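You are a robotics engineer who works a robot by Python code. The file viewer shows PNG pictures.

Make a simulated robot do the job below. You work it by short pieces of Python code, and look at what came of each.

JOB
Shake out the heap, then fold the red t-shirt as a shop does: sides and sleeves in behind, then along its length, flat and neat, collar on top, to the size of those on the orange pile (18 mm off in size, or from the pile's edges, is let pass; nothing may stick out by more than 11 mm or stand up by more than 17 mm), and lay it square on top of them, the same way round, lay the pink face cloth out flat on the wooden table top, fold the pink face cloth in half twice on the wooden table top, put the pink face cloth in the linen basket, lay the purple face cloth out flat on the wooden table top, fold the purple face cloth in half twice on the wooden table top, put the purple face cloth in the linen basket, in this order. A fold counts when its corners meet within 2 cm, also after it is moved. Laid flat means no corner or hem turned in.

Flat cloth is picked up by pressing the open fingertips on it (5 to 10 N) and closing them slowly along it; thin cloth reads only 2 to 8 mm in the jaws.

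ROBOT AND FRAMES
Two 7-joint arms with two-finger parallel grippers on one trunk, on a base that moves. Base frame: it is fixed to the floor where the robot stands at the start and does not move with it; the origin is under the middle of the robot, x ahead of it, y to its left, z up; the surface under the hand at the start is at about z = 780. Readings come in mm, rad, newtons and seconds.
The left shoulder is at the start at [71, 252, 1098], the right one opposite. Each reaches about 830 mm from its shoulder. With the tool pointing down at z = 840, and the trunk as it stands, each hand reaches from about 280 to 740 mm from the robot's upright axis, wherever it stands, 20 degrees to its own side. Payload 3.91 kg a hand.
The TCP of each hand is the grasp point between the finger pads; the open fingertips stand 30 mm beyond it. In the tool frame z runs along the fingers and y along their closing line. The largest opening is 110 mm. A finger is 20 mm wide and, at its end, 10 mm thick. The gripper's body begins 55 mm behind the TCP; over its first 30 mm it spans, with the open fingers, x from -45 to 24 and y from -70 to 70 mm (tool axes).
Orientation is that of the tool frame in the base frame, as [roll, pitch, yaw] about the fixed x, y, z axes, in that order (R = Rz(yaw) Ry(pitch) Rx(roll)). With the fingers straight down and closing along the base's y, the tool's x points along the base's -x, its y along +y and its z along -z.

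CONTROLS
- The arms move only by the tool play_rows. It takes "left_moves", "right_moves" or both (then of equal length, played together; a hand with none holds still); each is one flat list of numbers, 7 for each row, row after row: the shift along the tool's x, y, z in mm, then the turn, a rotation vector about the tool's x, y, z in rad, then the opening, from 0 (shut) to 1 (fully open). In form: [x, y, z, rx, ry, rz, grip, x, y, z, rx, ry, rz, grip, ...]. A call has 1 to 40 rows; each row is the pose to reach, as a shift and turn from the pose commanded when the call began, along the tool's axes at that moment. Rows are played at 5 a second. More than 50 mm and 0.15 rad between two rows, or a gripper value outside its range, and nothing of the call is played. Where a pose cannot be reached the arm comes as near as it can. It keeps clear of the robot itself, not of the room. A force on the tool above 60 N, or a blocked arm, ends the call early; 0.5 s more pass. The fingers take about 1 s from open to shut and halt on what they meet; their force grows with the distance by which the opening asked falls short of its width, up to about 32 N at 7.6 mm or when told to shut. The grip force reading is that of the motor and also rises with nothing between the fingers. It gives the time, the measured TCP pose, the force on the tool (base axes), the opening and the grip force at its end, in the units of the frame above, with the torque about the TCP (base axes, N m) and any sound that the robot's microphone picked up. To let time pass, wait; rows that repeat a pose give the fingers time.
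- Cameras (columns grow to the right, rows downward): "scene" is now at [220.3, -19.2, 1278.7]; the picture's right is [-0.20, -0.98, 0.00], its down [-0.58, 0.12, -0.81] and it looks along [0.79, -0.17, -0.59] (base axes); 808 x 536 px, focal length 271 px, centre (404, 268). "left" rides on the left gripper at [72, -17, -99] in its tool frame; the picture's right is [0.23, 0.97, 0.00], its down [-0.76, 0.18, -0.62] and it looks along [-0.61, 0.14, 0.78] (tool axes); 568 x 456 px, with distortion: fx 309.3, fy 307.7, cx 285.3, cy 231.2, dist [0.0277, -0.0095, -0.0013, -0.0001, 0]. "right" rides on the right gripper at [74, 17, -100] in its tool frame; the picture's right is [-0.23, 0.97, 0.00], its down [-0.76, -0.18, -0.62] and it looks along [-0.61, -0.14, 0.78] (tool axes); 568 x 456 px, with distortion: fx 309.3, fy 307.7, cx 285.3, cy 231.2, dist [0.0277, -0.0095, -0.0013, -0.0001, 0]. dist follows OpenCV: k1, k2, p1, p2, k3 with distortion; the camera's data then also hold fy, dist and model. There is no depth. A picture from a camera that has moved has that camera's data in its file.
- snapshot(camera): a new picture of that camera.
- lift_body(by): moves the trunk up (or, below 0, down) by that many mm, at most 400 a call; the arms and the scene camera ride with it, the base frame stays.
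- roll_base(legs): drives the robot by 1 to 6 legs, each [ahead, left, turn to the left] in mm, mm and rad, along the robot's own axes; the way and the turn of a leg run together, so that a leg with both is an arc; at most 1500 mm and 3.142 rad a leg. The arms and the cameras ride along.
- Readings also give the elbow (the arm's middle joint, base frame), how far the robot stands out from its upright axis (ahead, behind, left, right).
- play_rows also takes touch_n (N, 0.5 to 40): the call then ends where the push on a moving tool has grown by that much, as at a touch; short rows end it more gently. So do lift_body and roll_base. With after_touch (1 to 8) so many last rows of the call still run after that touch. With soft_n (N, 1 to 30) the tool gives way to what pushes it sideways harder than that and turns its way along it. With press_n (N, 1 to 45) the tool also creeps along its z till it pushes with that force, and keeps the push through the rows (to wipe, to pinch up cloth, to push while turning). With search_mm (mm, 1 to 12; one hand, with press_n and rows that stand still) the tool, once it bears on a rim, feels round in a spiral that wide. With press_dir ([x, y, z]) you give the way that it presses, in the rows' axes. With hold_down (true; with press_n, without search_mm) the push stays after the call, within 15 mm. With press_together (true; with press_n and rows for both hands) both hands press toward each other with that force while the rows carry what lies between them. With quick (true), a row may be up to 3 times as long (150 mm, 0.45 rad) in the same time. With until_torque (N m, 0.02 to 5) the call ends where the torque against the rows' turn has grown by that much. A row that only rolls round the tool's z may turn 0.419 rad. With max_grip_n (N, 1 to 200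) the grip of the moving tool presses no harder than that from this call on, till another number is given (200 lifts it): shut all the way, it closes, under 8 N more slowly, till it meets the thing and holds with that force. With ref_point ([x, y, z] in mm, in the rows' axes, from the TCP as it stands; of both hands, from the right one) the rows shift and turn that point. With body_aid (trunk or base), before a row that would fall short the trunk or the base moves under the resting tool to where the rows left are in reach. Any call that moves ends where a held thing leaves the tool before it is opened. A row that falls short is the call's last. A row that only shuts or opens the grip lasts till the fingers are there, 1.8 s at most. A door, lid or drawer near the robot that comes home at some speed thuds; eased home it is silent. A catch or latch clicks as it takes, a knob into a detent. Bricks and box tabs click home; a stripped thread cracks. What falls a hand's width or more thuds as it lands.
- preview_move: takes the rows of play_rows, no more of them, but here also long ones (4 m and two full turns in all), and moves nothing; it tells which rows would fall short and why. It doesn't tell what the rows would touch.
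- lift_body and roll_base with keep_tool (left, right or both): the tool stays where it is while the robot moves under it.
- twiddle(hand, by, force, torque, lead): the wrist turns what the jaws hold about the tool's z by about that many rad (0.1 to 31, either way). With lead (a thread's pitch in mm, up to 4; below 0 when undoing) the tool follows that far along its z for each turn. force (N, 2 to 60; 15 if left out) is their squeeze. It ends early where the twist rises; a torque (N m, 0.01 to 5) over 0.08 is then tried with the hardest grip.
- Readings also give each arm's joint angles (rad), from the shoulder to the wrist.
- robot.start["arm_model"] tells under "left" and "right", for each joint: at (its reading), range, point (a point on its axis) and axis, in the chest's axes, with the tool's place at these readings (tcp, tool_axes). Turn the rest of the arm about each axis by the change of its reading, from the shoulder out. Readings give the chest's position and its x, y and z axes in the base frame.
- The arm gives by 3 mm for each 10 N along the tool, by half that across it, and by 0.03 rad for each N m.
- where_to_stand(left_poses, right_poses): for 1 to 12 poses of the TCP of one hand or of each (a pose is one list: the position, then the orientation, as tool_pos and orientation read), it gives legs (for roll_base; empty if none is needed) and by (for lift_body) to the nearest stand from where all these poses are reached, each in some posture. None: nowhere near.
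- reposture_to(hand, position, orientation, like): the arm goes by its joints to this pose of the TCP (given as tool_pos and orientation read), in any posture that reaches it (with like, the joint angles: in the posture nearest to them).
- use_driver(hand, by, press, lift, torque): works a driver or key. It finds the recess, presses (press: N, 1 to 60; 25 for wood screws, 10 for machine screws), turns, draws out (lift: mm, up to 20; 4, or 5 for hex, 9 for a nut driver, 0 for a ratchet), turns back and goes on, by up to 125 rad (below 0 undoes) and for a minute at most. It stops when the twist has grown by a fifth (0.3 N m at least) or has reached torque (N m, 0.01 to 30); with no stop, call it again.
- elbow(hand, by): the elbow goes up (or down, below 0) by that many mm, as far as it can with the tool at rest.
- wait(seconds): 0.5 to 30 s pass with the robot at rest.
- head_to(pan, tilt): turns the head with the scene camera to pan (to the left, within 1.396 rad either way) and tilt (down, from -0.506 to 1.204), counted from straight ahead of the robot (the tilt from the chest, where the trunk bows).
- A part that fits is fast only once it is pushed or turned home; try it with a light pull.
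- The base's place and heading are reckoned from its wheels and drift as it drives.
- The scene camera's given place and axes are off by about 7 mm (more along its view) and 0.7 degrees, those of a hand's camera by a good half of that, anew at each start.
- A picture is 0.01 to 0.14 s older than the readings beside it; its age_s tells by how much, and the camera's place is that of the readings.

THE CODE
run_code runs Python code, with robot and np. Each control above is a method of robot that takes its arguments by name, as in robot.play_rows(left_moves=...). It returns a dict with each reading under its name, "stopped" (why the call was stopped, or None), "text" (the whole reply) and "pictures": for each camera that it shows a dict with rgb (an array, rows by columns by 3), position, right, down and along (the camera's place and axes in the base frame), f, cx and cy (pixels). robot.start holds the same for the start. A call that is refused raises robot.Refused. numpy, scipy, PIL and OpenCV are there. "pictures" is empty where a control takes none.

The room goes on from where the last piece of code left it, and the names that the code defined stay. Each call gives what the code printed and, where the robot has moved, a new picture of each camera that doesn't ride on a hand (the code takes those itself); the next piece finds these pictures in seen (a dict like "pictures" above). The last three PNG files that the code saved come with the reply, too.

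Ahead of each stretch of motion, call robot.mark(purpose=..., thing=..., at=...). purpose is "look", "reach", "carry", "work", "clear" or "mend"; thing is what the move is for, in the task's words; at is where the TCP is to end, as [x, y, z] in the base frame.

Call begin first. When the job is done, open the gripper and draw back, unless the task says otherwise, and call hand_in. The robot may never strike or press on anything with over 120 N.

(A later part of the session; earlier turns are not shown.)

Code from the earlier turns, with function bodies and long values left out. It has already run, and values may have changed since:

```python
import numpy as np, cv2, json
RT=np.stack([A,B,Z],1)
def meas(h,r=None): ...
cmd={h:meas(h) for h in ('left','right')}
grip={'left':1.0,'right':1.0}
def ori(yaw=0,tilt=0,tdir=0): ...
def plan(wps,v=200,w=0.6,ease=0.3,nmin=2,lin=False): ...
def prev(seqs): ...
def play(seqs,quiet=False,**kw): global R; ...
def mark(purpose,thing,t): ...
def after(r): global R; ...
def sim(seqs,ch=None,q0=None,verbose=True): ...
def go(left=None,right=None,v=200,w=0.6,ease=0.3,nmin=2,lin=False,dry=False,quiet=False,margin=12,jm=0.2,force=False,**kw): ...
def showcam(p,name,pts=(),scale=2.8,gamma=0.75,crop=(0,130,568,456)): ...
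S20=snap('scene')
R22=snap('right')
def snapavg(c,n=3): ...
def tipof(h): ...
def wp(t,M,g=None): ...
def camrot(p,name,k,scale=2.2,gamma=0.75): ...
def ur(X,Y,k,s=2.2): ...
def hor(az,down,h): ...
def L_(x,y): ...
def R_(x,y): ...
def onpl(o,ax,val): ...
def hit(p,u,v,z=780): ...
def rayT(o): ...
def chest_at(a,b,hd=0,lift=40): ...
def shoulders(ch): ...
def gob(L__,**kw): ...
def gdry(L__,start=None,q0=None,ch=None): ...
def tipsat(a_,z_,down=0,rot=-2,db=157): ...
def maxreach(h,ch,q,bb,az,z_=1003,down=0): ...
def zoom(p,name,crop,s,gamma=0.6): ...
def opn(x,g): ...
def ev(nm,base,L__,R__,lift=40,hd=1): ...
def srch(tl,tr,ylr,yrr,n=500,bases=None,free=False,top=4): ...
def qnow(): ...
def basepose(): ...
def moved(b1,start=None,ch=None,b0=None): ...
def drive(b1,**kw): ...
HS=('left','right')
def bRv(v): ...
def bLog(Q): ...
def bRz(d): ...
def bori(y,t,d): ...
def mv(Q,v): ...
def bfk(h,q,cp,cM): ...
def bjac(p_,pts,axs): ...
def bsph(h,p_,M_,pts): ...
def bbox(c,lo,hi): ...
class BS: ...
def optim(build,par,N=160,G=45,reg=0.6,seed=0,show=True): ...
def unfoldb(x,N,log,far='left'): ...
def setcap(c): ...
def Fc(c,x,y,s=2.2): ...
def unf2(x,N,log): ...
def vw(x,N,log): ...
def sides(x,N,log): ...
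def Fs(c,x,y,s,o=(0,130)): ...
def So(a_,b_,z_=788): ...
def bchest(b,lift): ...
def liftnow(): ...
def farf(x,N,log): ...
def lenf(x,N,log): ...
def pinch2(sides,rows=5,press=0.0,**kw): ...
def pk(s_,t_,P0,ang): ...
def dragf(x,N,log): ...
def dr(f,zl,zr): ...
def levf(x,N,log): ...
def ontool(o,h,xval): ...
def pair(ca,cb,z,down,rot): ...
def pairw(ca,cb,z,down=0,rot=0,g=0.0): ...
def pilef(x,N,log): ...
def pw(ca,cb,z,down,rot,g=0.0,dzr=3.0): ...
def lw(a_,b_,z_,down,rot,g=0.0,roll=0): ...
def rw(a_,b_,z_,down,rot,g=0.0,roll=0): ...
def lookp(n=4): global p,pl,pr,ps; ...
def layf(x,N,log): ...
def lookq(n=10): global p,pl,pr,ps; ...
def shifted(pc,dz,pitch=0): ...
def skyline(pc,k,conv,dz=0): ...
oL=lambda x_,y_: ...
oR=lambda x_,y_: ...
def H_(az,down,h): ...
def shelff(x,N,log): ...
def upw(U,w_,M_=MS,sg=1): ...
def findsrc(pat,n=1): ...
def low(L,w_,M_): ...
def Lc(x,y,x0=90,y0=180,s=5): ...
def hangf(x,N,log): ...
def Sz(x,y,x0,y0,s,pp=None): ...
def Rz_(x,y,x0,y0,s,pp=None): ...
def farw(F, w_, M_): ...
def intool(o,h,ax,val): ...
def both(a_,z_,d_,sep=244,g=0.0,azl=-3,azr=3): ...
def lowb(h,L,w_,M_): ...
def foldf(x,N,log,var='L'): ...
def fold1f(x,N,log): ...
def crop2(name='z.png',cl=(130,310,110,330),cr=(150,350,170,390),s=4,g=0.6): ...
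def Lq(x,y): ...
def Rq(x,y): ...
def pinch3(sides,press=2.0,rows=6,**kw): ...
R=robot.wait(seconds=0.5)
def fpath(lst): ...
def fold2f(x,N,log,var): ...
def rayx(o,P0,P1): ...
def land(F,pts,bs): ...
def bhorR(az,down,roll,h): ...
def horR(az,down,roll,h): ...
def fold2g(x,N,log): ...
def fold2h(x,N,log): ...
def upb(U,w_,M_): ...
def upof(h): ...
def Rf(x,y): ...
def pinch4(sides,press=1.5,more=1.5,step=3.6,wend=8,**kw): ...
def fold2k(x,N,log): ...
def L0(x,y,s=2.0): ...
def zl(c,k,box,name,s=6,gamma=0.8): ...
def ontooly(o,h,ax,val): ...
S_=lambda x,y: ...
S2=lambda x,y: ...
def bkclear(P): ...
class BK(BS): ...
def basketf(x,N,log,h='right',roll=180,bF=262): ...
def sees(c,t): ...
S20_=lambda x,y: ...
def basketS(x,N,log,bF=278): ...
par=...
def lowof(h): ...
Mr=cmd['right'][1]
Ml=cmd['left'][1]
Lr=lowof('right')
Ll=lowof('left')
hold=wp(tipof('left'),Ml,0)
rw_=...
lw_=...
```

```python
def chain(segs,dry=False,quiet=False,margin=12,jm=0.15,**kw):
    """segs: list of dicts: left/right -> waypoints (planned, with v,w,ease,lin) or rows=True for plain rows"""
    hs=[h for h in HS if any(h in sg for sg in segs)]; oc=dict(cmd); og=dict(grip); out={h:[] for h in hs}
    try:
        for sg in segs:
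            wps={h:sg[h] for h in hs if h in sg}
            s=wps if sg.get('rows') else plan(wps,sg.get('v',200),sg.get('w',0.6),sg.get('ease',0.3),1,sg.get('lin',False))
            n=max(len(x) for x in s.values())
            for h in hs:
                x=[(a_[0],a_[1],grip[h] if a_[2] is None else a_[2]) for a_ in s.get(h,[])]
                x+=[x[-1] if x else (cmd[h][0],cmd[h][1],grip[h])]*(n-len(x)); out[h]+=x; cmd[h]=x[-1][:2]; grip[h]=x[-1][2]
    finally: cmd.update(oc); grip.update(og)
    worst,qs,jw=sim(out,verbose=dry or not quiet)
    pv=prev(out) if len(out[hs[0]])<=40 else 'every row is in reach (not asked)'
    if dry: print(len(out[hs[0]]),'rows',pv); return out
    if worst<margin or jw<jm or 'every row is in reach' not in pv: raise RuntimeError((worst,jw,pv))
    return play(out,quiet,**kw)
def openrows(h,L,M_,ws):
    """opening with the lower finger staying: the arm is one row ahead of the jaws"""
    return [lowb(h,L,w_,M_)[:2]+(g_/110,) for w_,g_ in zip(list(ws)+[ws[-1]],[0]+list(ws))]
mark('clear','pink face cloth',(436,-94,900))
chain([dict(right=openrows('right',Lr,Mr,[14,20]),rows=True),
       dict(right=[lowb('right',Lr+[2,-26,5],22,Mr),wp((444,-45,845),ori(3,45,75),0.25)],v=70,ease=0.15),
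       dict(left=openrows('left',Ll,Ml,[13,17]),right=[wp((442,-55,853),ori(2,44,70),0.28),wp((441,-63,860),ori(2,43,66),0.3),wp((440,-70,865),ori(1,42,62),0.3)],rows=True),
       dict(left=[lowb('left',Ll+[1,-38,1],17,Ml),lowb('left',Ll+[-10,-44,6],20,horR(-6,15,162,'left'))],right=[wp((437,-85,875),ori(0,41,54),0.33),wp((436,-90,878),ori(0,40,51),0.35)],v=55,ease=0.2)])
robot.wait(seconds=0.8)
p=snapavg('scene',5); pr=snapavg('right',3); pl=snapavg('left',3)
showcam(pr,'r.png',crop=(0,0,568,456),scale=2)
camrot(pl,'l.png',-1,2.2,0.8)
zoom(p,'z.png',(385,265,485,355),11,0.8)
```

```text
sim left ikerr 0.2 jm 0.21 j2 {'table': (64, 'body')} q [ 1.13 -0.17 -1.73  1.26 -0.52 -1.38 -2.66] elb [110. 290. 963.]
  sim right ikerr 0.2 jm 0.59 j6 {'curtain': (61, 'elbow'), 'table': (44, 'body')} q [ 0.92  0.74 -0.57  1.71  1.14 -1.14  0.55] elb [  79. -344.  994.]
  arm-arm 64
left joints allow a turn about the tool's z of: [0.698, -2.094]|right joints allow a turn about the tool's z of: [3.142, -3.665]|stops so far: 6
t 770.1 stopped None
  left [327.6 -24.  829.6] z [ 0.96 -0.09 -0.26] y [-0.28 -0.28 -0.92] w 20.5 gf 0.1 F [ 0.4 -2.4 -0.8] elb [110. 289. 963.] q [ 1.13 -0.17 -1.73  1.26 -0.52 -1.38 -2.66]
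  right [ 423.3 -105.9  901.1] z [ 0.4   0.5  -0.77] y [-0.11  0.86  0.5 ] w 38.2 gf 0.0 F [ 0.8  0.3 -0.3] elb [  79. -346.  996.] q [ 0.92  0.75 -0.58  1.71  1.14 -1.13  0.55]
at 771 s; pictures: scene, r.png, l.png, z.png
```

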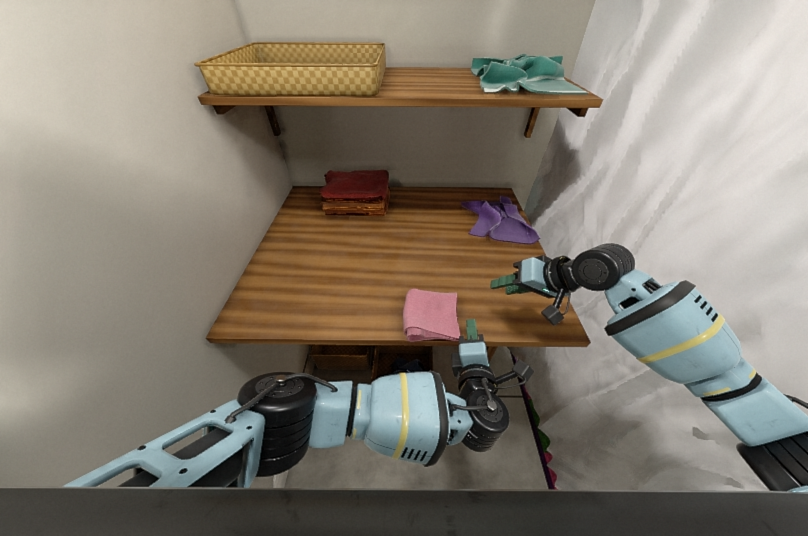

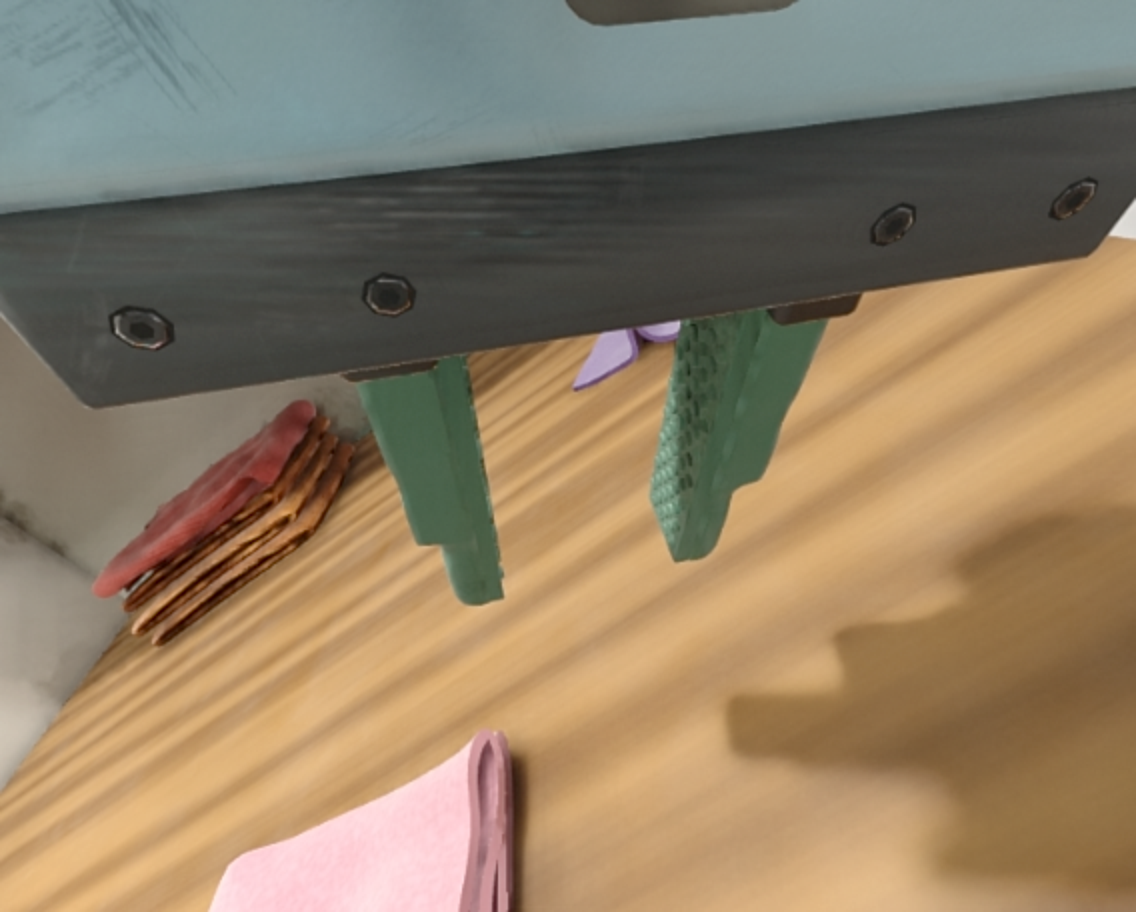

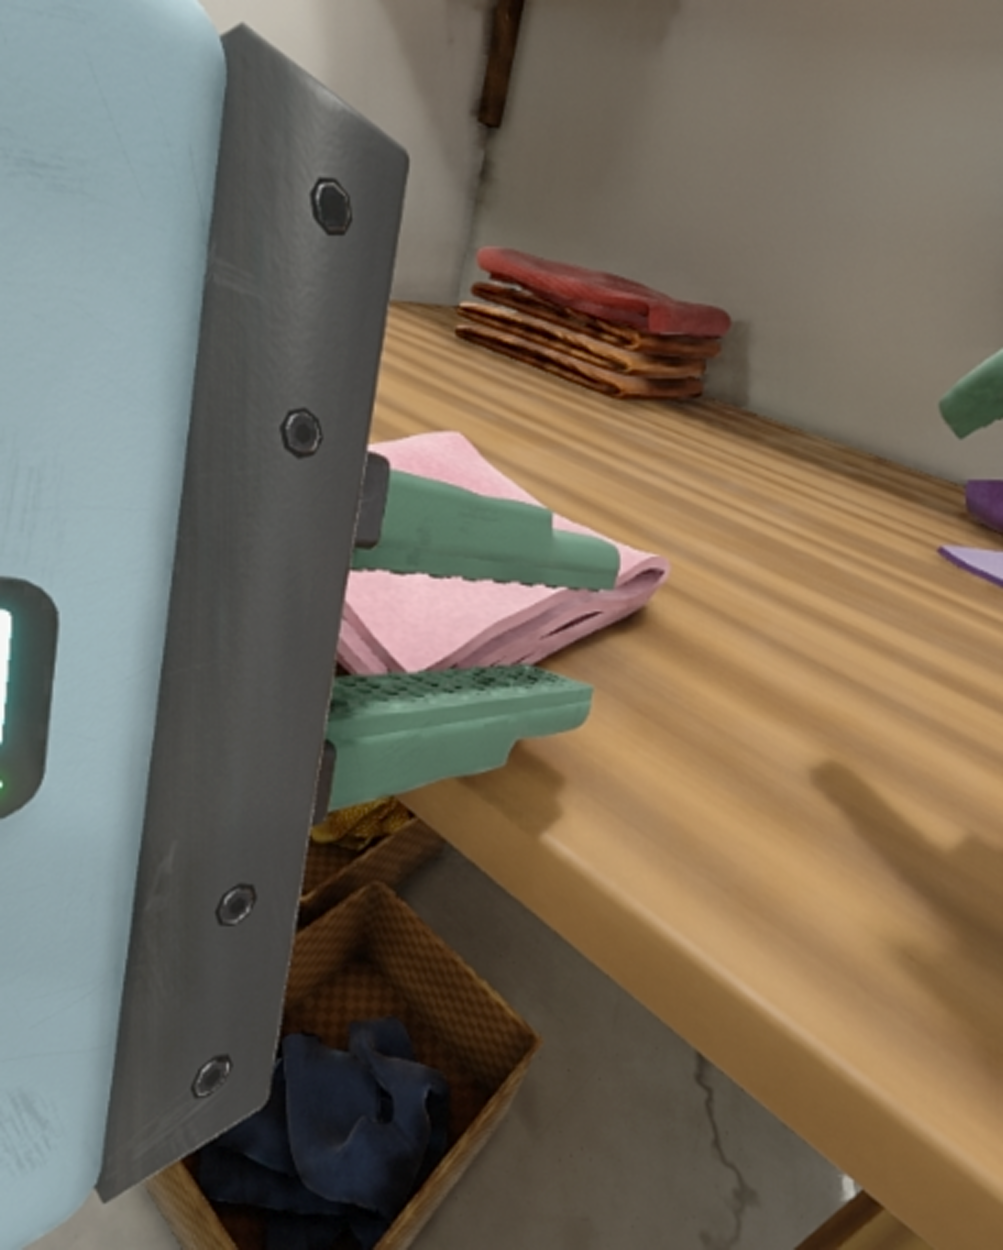

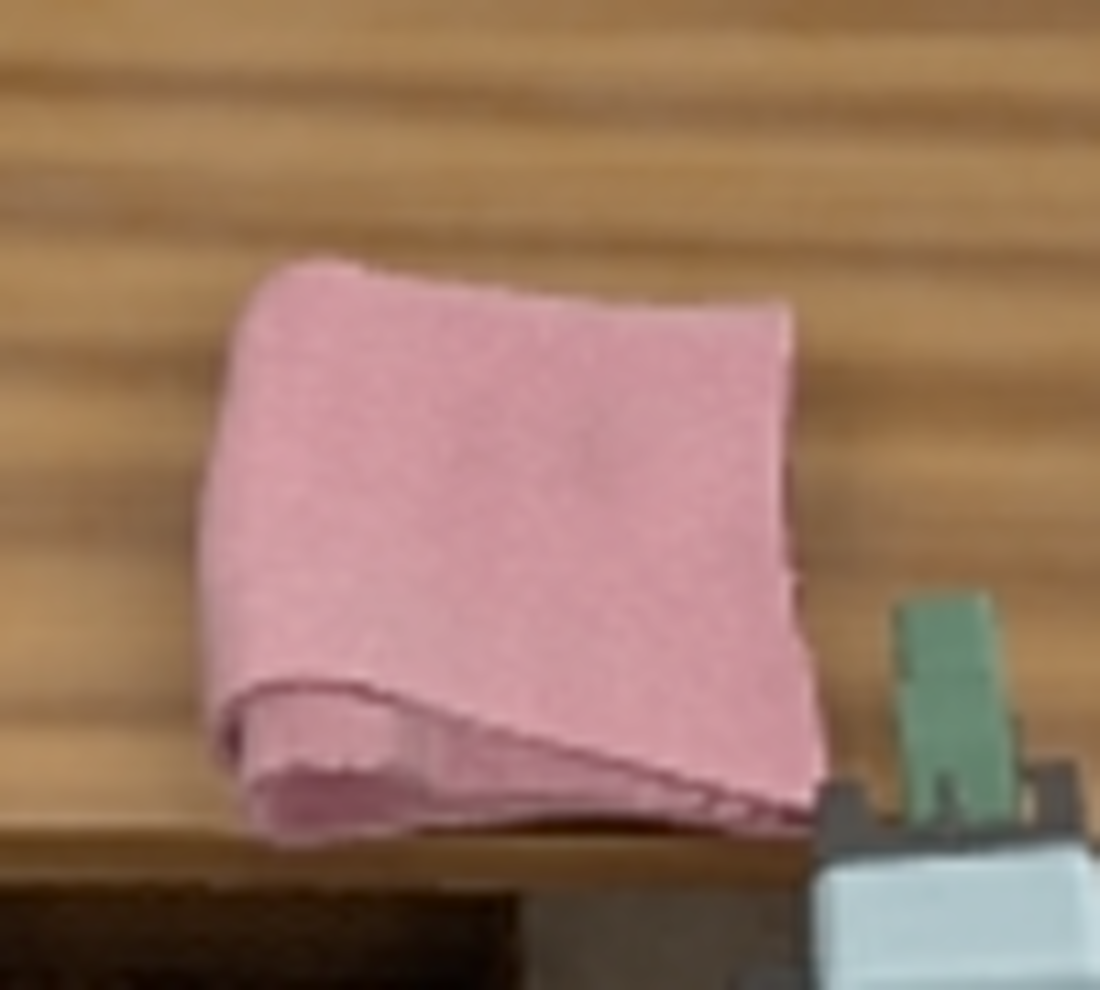

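```python
MLg=horR(-4,22,164,'left'); print(MLg[:,1].round(2))
mark('reach','pink face cloth',(295,4,787))
go(left=[lowb('left',(320,-24,800),40,horR(-5,18,163,'left')),lowb('left',(307,-7,743),76,MLg)],v=90,w=0.5,jm=0.15)
print(upof('left'))
p=snapavg('scene',5); pl=snapavg('left',3)
camrot(pl,'l.png',-1,2.2,0.8)
zoom(p,'z.png',(385,265,485,355),11,0.8)
```

```text
[-0.38 -0.25 -0.89]
  sim left ikerr 0.2 jm 0.24 j2 {} q [ 1.06 -0.1  -1.75  1.35 -0.47 -1.42 -2.7 ] elb [ 96. 313. 944.]
left joints allow a turn about the tool's z of: [0.698, -2.618]|stops so far: 6
t 772.4 stopped None
  left [293.5   4.  788. ] z [ 0.93 -0.07 -0.37] y [-0.38 -0.25 -0.89] w 76.0 gf 0.0 F [ 0.3 -2.2 -0.6] elb [ 99. 312. 946.] q [ 1.08 -0.1  -1.76  1.35 -0.46 -1.43 -2.68]
  right [ 423.4 -105.9  901.2] z [ 0.4   0.5  -0.77] y [-0.11  0.86  0.5 ] w 38.2 gf 0.1 F [ 0.7  0.1 -0.3] elb [  80. -346.  995.] q [ 0.92  0.75 -0.58  1.71  1.14 -1.13  0.55]
[335.58  11.65 810.68]
at 772 s; pictures: scene, l.png, z.png
```

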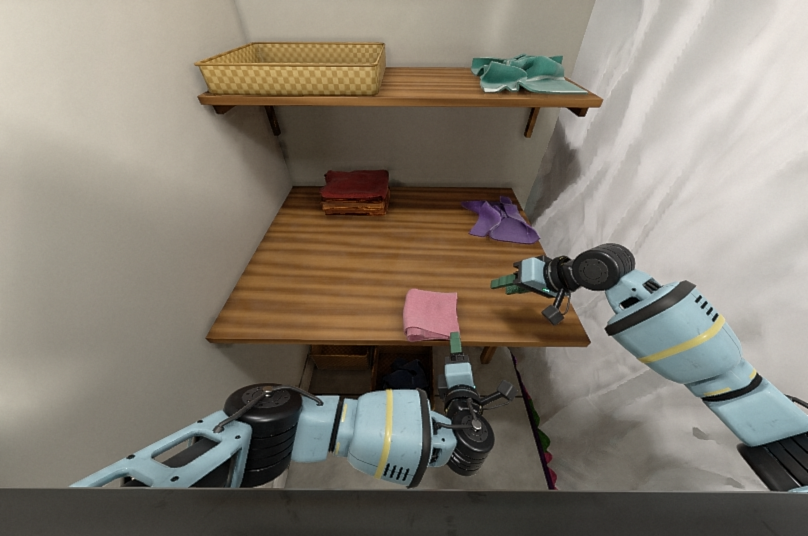

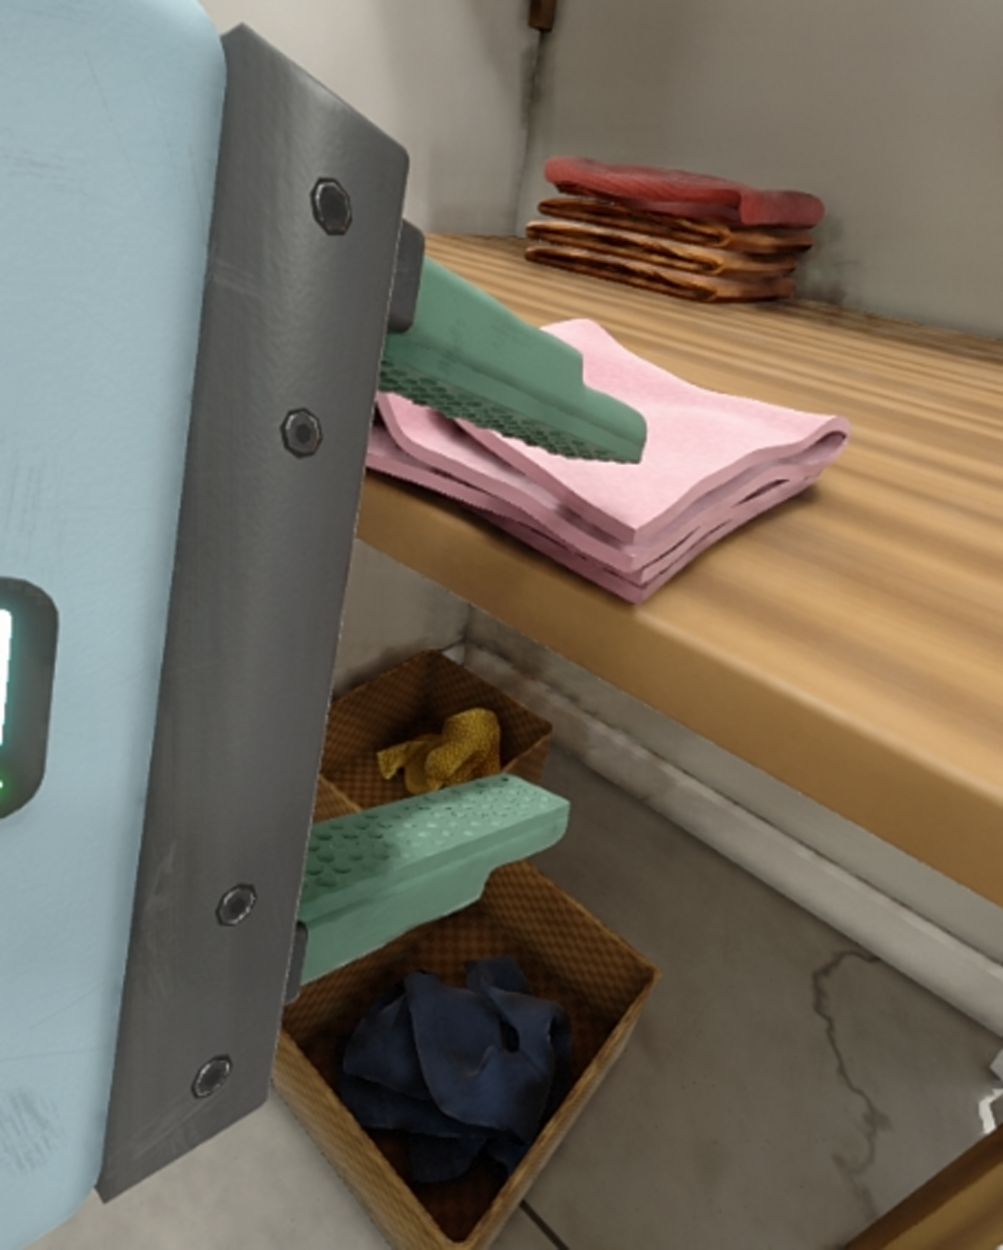

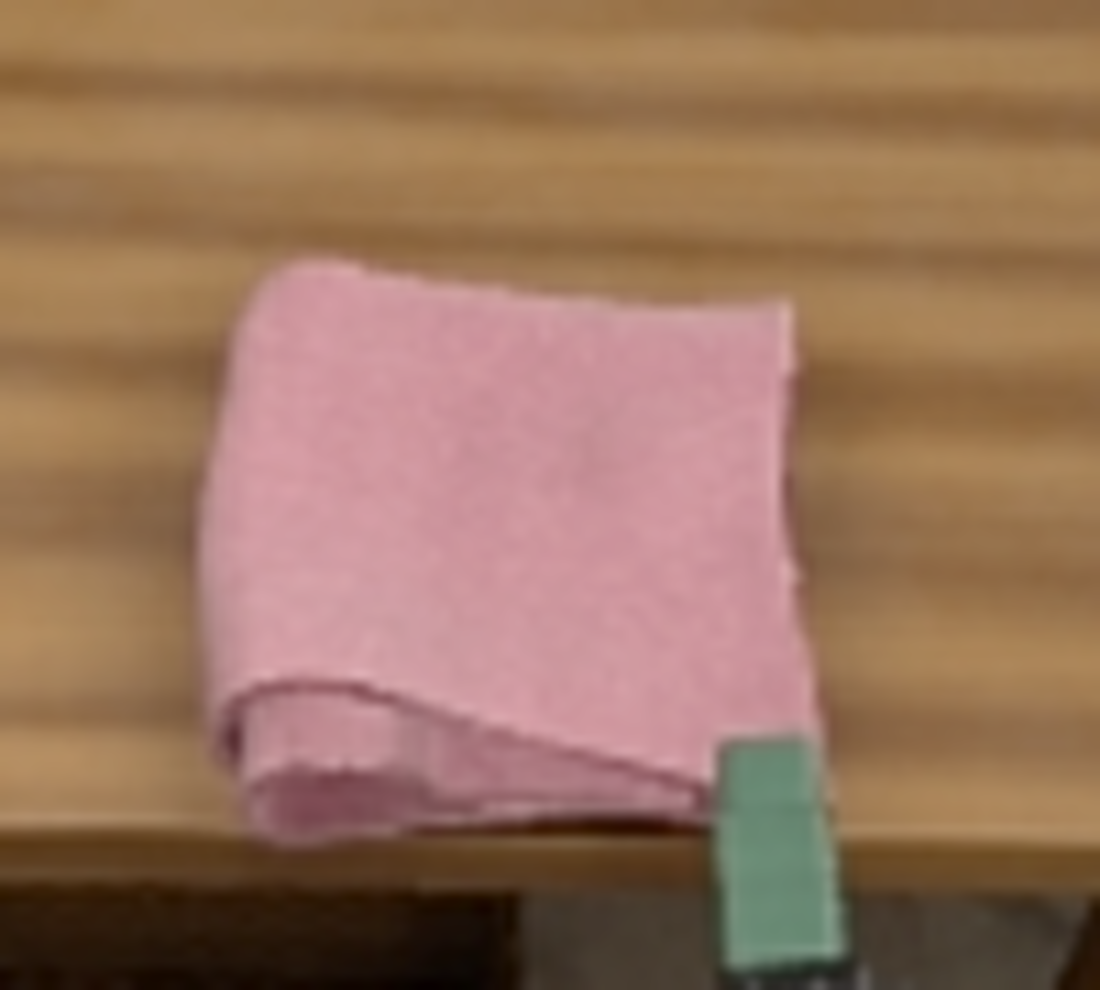

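```python
Lk=lambda x,y:(pl,)+tuple(ur(x,y,-1))
print('tips as seen',ontool(Lk(641,463),'left',10),ontool(Lk(570,803),'left',10))
def fixcam(c,h,d):
    c=dict(c); c['position']=np.array(c['position'])+RT@(meas(h)[1]@np.array(d,float)); return c
plc=fixcam(pl,'left',(4.5,0,2.3)); Lkc=lambda x,y:(plc,)+tuple(ur(x,y,-1))
print('tips corrected',ontool(Lkc(641,463),'left',10),ontool(Lkc(570,803),'left',10))
for z_ in (779,781,783): print(z_,'bottom corner',onpl(Lkc(638,603),2,z_),'top corner',onpl(Lkc(637,531),2,z_+17),'inner',onpl(Lkc(637,560),2,z_+12),'edge',onpl(Lkc(660,636),2,z_-1),onpl(Lkc(1000,828),2,z_-1))
for a_ in (328,332,336): print('lower edge',onpl(Lkc(700,730),0,a_),onpl(Lkc(500,620),0,a_))
```

```text
tips as seen [ 10.  -37.2  18.6] [10.  34.7 18. ]
tips corrected [ 10.  -38.5  29.3] [10.  38.3 28.7]
779 bottom corner [341.5  -3.7 779. ] top corner [342.    1.9 796. ] inner [338.7  -1.7 791. ] edge [335.  -14.1 778. ] [333.3 -84.5 778. ]
781 bottom corner [338.3  -5.1 781. ] top corner [338.   0. 798.] inner [335.1  -3.3 793. ] edge [332.1 -15.2 780. ] [330.4 -84.  780. ]
783 bottom corner [335.2  -6.5 783. ] top corner [334.1  -1.9 800. ] inner [331.5  -5.  795. ] edge [329.1 -16.4 782. ] [327.5 -83.5 782. ]
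lower edge [328.  -32.2 766. ] [328.   26.9 762.5]
lower edge [332.  -31.2 762.8] [332.   29.9 759.2]
lower edge [336.  -30.2 759.5] [336.   32.9 755.8]
at 772 s; pictures: none, as the robot has not moved
```

```python
mark('reach','pink face cloth',(328,10,774))
go(left=[upb((369,18,807),76,MLg)],v=70,quiet=True,margin=0,jm=0.15)
t_=upb((369,18,786),76,MLg); go(left=[t_],v=25,ease=0.01,touch_n=2.0,quiet=True,margin=0,jm=0.15)
U0=upof('left'); print(U0,(RT.T@np.array(R['left_wrist_force'])).round(1),R['stopped'])
pl=snapavg('left',2); camrot(pl,'l.png',-1,2.2,0.8)
```

```text
left joints allow a turn about the tool's z of: [0.698, -2.618]|stops so far: 6
left joints allow a turn about the tool's z of: [0.698, -2.618]|stops so far: 6|stopped in row 5 (left hand): the force on the tool changed by as much as was asked; the commanded pose now lies on the row's line, as far along as the tool got
[368.73  18.32 795.08] [ 1.  -1.9  1.1] stopped in row 5 (left hand): the force on the tool changed by as much as was asked; the commanded pose now lies on the row's line, as far along as the tool got
at 775 s; pictures: scene, l.png
```

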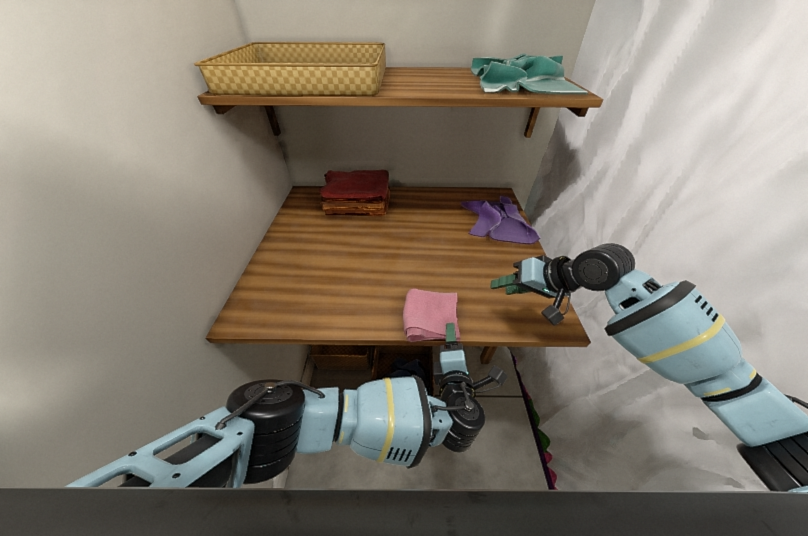

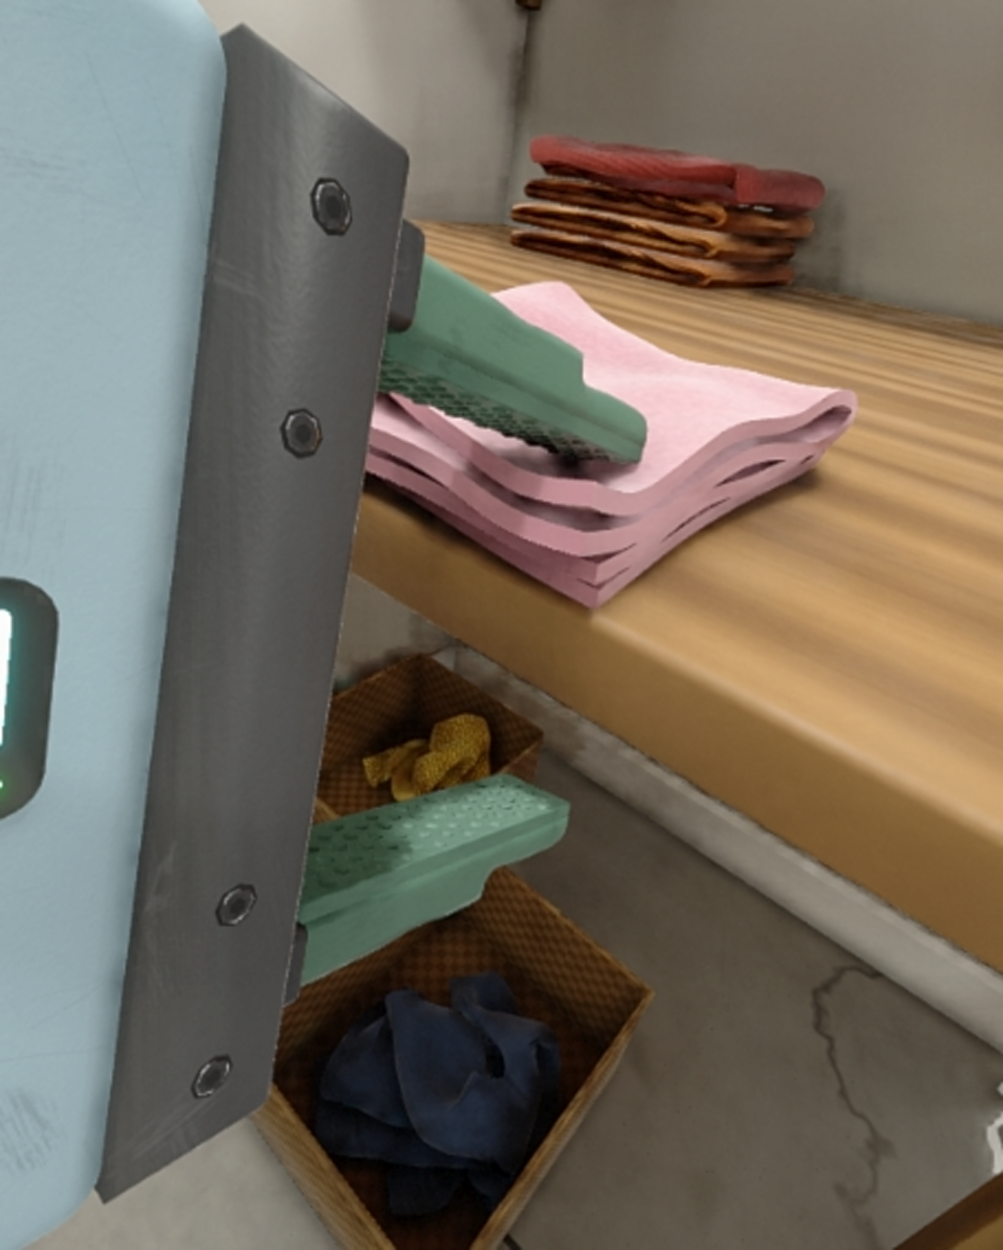

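```python
mark('work','pink face cloth',(297,10,772))
go(left=[upb(U0+[-14,0,-0.6],76,MLg)],v=30,quiet=True,margin=0,jm=0.15)
print(upof('left'),(RT.T@np.array(R['left_wrist_force'])).round(1))
pl=snapavg('left',2); camrot(pl,'l.png',-1,2.2,0.8)
```

```text
left joints allow a turn about the tool's z of: [0.698, -2.618]|stops so far: 6
[355.38  18.16 795.29] [ 1.4 -2.7  1.1]
at 776 s; pictures: scene, l.png
```

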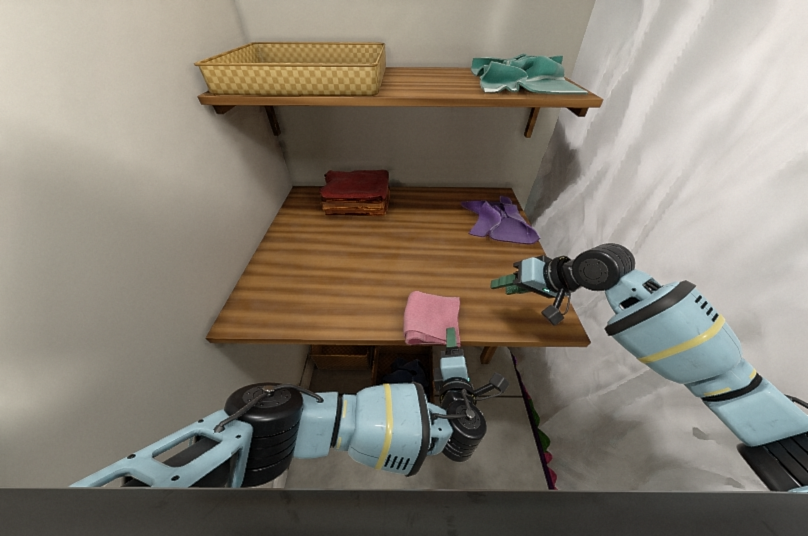

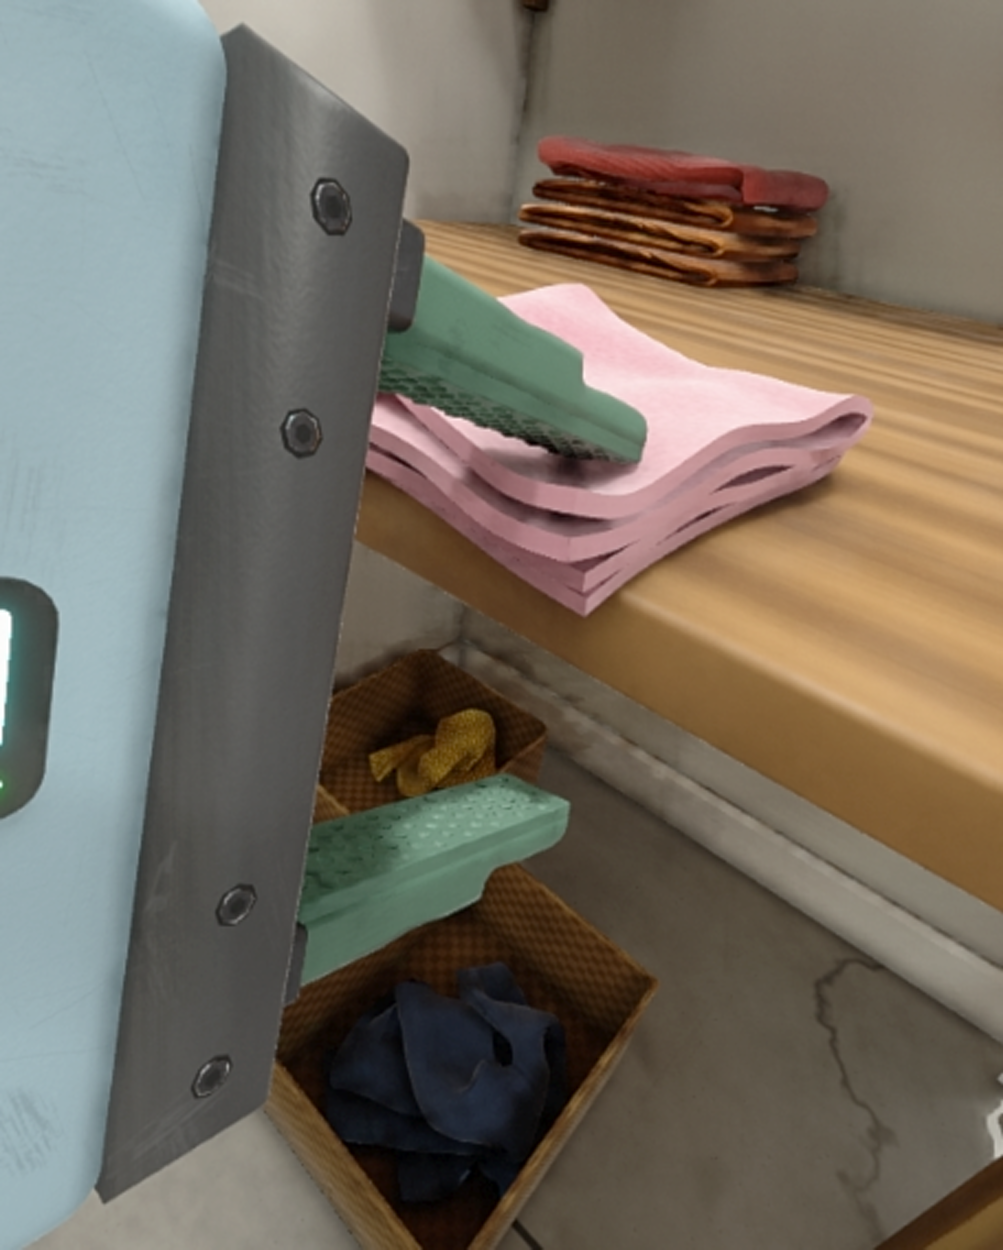

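```python
def lagrows(h,Ls,M_,last=0,extra=2):
    """Ls: (lower tip, width) per row; the jaw orders lag one row"""
    gs=[grip[h]*110]+[w_ for _,w_ in Ls]; o=[lowb(h,L,w_,M_)[:2]+(g_/110,) for (L,w_),g_ in zip(Ls,gs)]
    return o+[o[-1][:2]+(last,)]*extra
y_=MLg[:,1]; U1=np.array([339,18,794.8])
Ls=[(U1+[0.5,0.5,2]+y_*66,66),(U1+[1,1,4]+y_*56,56),(U1+[1,2,5]+y_*46,46),(U1+[1.5,3,6]+y_*37,37),(np.array([328,14,774.]),29),(np.array([328,15,779.]),22),(np.array([328,15.5,783.]),16),(np.array([328,16,785.]),12)]
print([l[0].round() .tolist() for l in Ls])
go(left=[upb(U1,76,MLg)],v=30,quiet=True,margin=0,jm=0.15)
play({'left':lagrows('left',Ls,MLg,0,3)})
pl=snapavg('left',2); camrot(pl,'l.png',-1,2.2,0.8)
```

```text
[[315.0, 2.0, 738.0], [319.0, 5.0, 749.0], [323.0, 9.0, 759.0], [326.0, 12.0, 768.0], [328.0, 14.0, 774.0], [328.0, 15.0, 779.0], [328.0, 16.0, 783.0], [328.0, 16.0, 785.0]]
left joints allow a turn about the tool's z of: [0.698, -2.618]|stops so far: 6
left joints allow a turn about the tool's z of: [0.873, -2.793]|stops so far: 6
t 780.1 stopped None
  left [303.1  19.7 802.2] z [ 0.93 -0.07 -0.37] y [-0.37 -0.25 -0.89] w 9.8 gf 30.6 F [ 1.4 -2.   2.5] elb [107. 330. 951.] q [ 1.1  -0.05 -1.74  1.43 -0.44 -1.44 -2.71]
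  right [ 423.2 -105.7  901.1] z [ 0.4   0.5  -0.77] y [-0.11  0.86  0.5 ] w 38.2 gf 0.0 F [ 0.6  0.1 -0.1] elb [  80. -346.  995.] q [ 0.92  0.75 -0.58  1.71  1.14 -1.13  0.55]
at 780 s; pictures: scene, l.png
```

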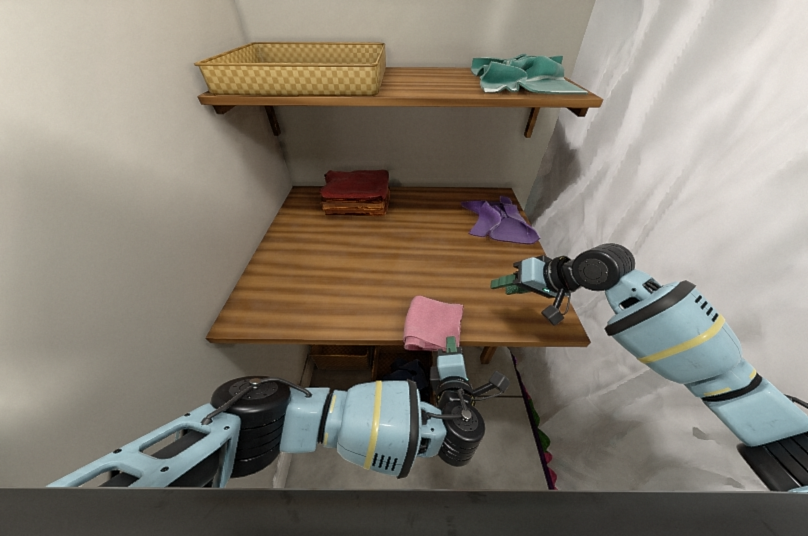

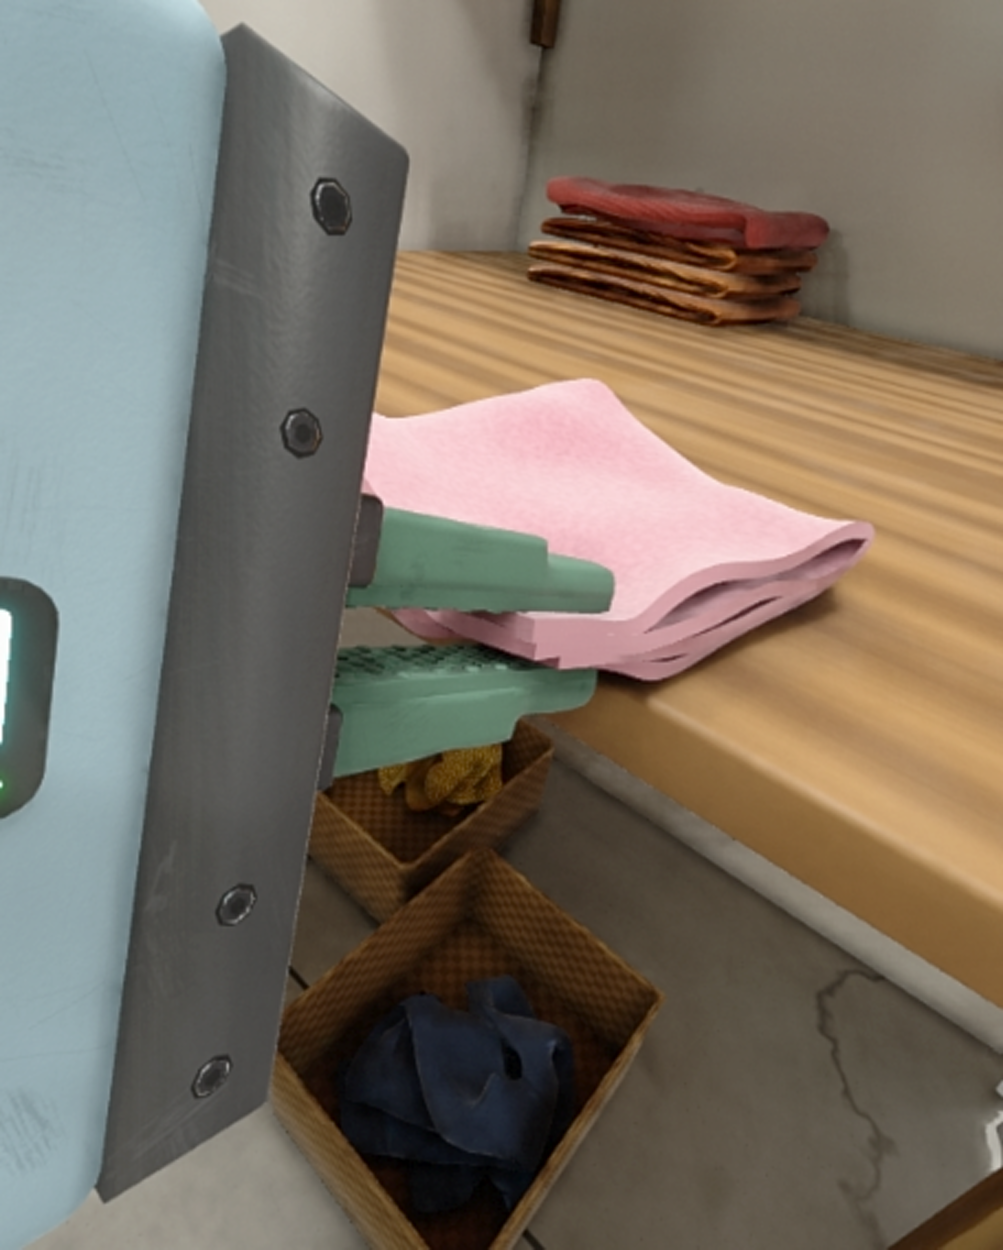

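```python
def basketS(x,N,log,bF=285,lf=None):
    s=BK(N,log=log); o=np.zeros(N); s.j4=0.05
    def q(): 
        if log: print('    q',s.q['left'][0].round(2),s.q['right'][0].round(2))
    def mvh(t,az,d,r,n=4,score=True,right=None): s.move(left=(tuple(o+v for v in t),bhorR(o+az,o+d,o+r,'left')),right=right,n=n,score=score)
    mvh((415,100,990),-5,35,90,n=5,score=False); s.swv(x['sl'],0,n=2)
    mvh((x['a2'],x['b2'],x['z2']),x['az2'],x['d0'],90,n=6); q()
    s.base((x['ba'],x['bb'],x['hd']),lift=x['lf'] if lf is None else lf,n=3); s.swv(x['sl2'],0,n=2)
    aF=x['aF']; az=x['az']; bT=bF+155; aT=aF-5
    mvh((690,bT-50,1445),az,x['d1'],90,n=3); mvh((785,bT-15,1437),az,x['d1'],90,n=2); mvh((aT,bT,1372),az,x['d1']+5,90,n=3); q()
    mvh((aF,bT*0.62+bF*0.38,1295),az,(x['d1']+x['dF'])/2,95,n=3); mvh((aF,bF,x['zF']),az+x['daz'],x['dF'],x['rF'],n=3); q()
    mvh((aF-25,bF-10,x['zF']+35),az+x['daz'],x['dF'],x['rF'],n=2)
    s.pen=np.maximum(0,x['ba']+150*np.abs(np.sin(np.radians(x['hd'])))-80)+np.maximum(0,x['bb']+150*np.abs(np.sin(np.radians(x['hd'])))-225)
    return s
par=dict(sl=(0,-1.0,1.2),sl2=(0,-1,1),a2=(450,380,520),b2=(300,150,400),z2=(1250,1050,1420),az2=(5,-20,20),d0=(28,10,40),ba=(60,-30,80),bb=(130,70,215),hd=(0,-20,10),lf=(110,60,145),aF=(870,855,900),az=(0,-20,15),daz=(-5,-25,5),d1=(30,12,40),dF=(38,20,60),zF=(1228,1222,1250),rF=(120,90,140))
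xl=optim(basketS,par,N=140,G=45,reg=0.8)
```

```text
score 13.6 min 35.2 {'sl': 0.12, 'sl2': 0.02, 'a2': 477.0, 'b2': 292.0, 'z2': 1210.0, 'az2': -1.0, 'd0': 24.0, 'ba': 69.0, 'bb': 103.0, 'hd': 1.0, 'lf': 125.0, 'aF': 855.0, 'az': 14.0, 'daz': -4.0, 'd1': 12.0, 'dF': 43.0, 'zF': 1244.0, 'rF': 90.0}
  swivel {} Lelb [136. 374. 980.] Relb [  81. -344.  996.] tips [415. 100. 990.] [437. -87. 880.]
  move {'ljm': 39, 'lwall': 44} Lelb [ 171.  480. 1076.] Relb [  81. -344.  996.] tips [ 477.  292. 1210.] [437. -87. 880.]
    q [ 1.46  0.35 -0.62  1.93  0.31 -1.64 -2.48] [ 0.92  0.75 -0.58  1.71  1.14 -1.13  0.55]
  base {} Lelb [ 384.  460. 1124.] Relb [ 275. -352. 1041.] tips [ 701.  259. 1248.] [ 646. -118.  918.]
  swivel {} Lelb [ 384.  462. 1126.] Relb [ 275. -352. 1041.] tips [ 701.  259. 1248.] [ 646. -118.  918.]
  move {'ljm': 34, 'lwall': 35} Lelb [ 394.  490. 1237.] Relb [ 275. -352. 1041.] tips [ 690.  390. 1445.] [ 646. -118.  918.]
  move {'lwall': 40} Lelb [ 400.  473. 1250.] Relb [ 275. -352. 1041.] tips [ 785.  425. 1437.] [ 646. -118.  918.]
  move {'ljm': 38} Lelb [ 408.  451. 1250.] Relb [ 275. -352. 1041.] tips [ 850.  440. 1372.] [ 646. -118.  918.]
    q [ 1.76  0.32 -0.61  0.97  0.25 -1.15 -2.66] [ 0.86  0.72 -0.62  1.61  1.16 -1.12  0.51]
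  move {'ljm': 35} Lelb [ 416.  418. 1236.] Relb [ 275. -352. 1041.] tips [ 855.  381. 1295.] [ 646. -118.  918.]
  move {'ljm': 36, 'lrim': 35} Lelb [ 417.  330. 1284.] Relb [ 275. -352. 1041.] tips [ 855.  285. 1244.] [ 646. -118.  918.]
    q [ 1.87 -0.04 -0.64  0.47  0.35 -1.28 -2.67] [ 0.86  0.72 -0.62  1.61  1.16 -1.12  0.51]
  move {'ljm': 41} Lelb [ 419.  343. 1280.] Relb [ 275. -352. 1041.] tips [ 830.  275. 1279.] [ 646. -118.  918.]
at 780 s; pictures: none, as the robot has not moved
```

```python
def basketS(x,N,log,bF=288):
    s=BK(N,log=log); o=np.zeros(N); s.j4=0.0
    def q(): 
        if log: print('    q',s.q['left'][0].round(2),s.q['right'][0].round(2))
    def mvh(t,az,d,r,n=4,score=True,right=None): s.move(left=(tuple(o+v for v in t),bhorR(o+az,o+d,o+r,'left')),right=right,n=n,score=score)
    s.base(None,lift=x['lf'],n=1); s.terms=[]
    mvh((415,100,1000),-5,33,90,n=5,score=False)
    mvh((x['a2']-10,x['b2'],1230),x['az2']-5,x['d0']+8,90,n=4); mvh((x['a2'],x['b2'],1440),x['az2'],x['d0'],90,n=4); q()
    s.base((x['ba'],x['bb'],x['hd']),n=3)
    aF=x['aF']; az=x['az']; bT=bF+150; aT=aF-10
    mvh((785,bT-25,1437),az,x['d1'],90,n=3); mvh((aT,bT,1372),az,x['d1']+7,90,n=3); q()
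    mvh((aF,bT*0.62+bF*0.38,1295),az,(x['d1']+x['dF'])/2+3,92,n=3); mvh((aF,bF,x['zF']),az+x['daz'],x['dF'],x['rF'],n=3); q()
    mvh((aF-25,bF-15,x['zF']+35),az+x['daz'],x['dF'],x['rF'],n=2)
    s.pen=np.maximum(0,x['ba']+150*np.abs(np.sin(np.radians(x['hd'])))-80)+np.maximum(0,x['bb']+150*np.abs(np.sin(np.radians(x['hd'])))-225)+0.3*(x['zF']-1222)
    return s
par=dict(a2=(470,400,520),b2=(300,150,400),az2=(5,-20,20),d0=(25,5,40),ba=(70,30,80),bb=(110,70,215),hd=(0,-12,10),lf=(115,87,140),aF=(870,855,900),az=(5,-20,18),daz=(-5,-25,5),d1=(28,10,40),dF=(40,20,60),zF=(1228,1222,1250),rF=(100,90,120))
xl=optim(basketS,par,N=140,G=45,reg=1.0)
```

```text
score 25.9 min 46.6 {'a2': 496.0, 'b2': 279.0, 'az2': -2.0, 'd0': 19.0, 'ba': 68.0, 'bb': 128.0, 'hd': -5.0, 'lf': 118.0, 'aF': 856.0, 'az': 18.0, 'daz': -4.0, 'd1': 18.0, 'dF': 50.0, 'zF': 1241.0, 'rF': 90.0}
  base {'ljm': 34} Lelb [ 97. 328. 994.] Relb [  77. -338. 1034.] tips [331.  20. 823.] [437. -87. 911.]
  move {} Lelb [ 156.  479. 1116.] Relb [  77. -338. 1034.] tips [ 486.  279. 1230.] [437. -87. 911.]
  move {} Lelb [ 190.  433. 1259.] Relb [  77. -338. 1034.] tips [ 496.  279. 1440.] [437. -87. 911.]
    q [ 1.83  0.2  -0.59  1.47  0.43 -1.61 -2.62] [ 0.87  0.73 -0.61  1.63  1.16 -1.12  0.52]
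  base {} Lelb [ 449.  398. 1259.] Relb [ 226. -348. 1034.] tips [ 730.  202. 1440.] [ 619. -152.  911.]
  move {} Lelb [ 437.  469. 1263.] Relb [ 226. -348. 1034.] tips [ 785.  413. 1437.] [ 619. -152.  911.]
  move {} Lelb [ 440.  457. 1260.] Relb [ 226. -348. 1034.] tips [ 846.  438. 1372.] [ 619. -152.  911.]
    q [ 1.84  0.38 -0.61  1.02  0.24 -1.41 -2.62] [ 0.87  0.73 -0.61  1.63  1.16 -1.12  0.52]
  move {} Lelb [ 448.  414. 1255.] Relb [ 226. -348. 1034.] tips [ 856.  381. 1295.] [ 619. -152.  911.]
  move {} Lelb [ 441.  331. 1298.] Relb [ 226. -348. 1034.] tips [ 856.  288. 1241.] [ 619. -152.  911.]
    q [ 1.95  0.   -0.62  0.4   0.33 -1.42 -2.61] [ 0.87  0.73 -0.61  1.63  1.16 -1.12  0.52]
  move {} Lelb [ 443.  338. 1295.] Relb [ 226. -348. 1034.] tips [ 831.  273. 1276.] [ 619. -152.  911.]
at 780 s; pictures: none, as the robot has not moved
```

```python
mark('carry','pink face cloth',(395,107,1016))
after(robot.lift_body(by=31))
go(left=[wp((350,38,868),horR(-4,26,140,'left'),0),wp((388,74,935),horR(-5,30,112,'left'),0),wp((420,110,1005),horR(-5,33,90,'left'),0)],v=130,w=0.7,jm=0.15)
p=snapavg('scene',3); pl=snapavg('left',2); pr=snapavg('right',2)
camrot(pl,'l.png',0,2.0,0.8); showcam(pr,'r.png',crop=(0,0,568,456),scale=2); zoom(p,'z.png',(330,170,530,370),5.5,0.8)
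```

```text
t 781.2 stopped None
  left [302.4  19.4 831.1] z [ 0.92 -0.07 -0.37] y [-0.38 -0.25 -0.89] w 9.8 gf 30.9 F [ 0.5 -2.4 -0.6] elb [ 87. 327. 985.] q [ 0.99 -0.05 -1.7   1.36 -0.46 -1.37 -2.72]
  right [ 422.9 -105.6  930.9] z [ 0.41  0.5  -0.76] y [-0.12  0.86  0.5 ] w 38.2 gf 0.1 F [ 0.5 -0.  -0.1] elb [  70. -323. 1015.] q [ 0.81  0.65 -0.49  1.62  1.1  -1.19  0.47]
base [-148.66  110.63] 0.058 [580.0, 280.0, 310.0, 520.0] chest [-141.6   109.78 1236.1 ] [ 0.97  0.05 -0.25] [-484.0, 30.0]
  sim left ikerr 0.1 jm 0.3 j7 {} q [ 1.    0.07 -0.97  1.77 -0.09 -1.47 -2.25] elb [104. 375. 999.]
left joints allow a turn about the tool's z of: [2.269, -1.222]|stops so far: 6
t 783.9 stopped None
  left [ 395.4  111.6 1023.3] z [ 0.84 -0.07 -0.54] y [-0.08 -1.   -0.  ] w 9.5 gf 30.2 F [ 0.4 -2.  -0.8] elb [ 106.  375. 1001.] q [ 1.01  0.07 -0.98  1.76 -0.09 -1.48 -2.25]
  right [ 423.4 -105.6  931.9] z [ 0.41  0.5  -0.76] y [-0.12  0.86  0.5 ] w 38.2 gf 0.1 F [ 0.5 -0.  -0.1] elb [  70. -323. 1015.] q [ 0.82  0.65 -0.49  1.62  1.1  -1.19  0.47]
at 785 s; pictures: scene, l.png, r.png, z.png
```

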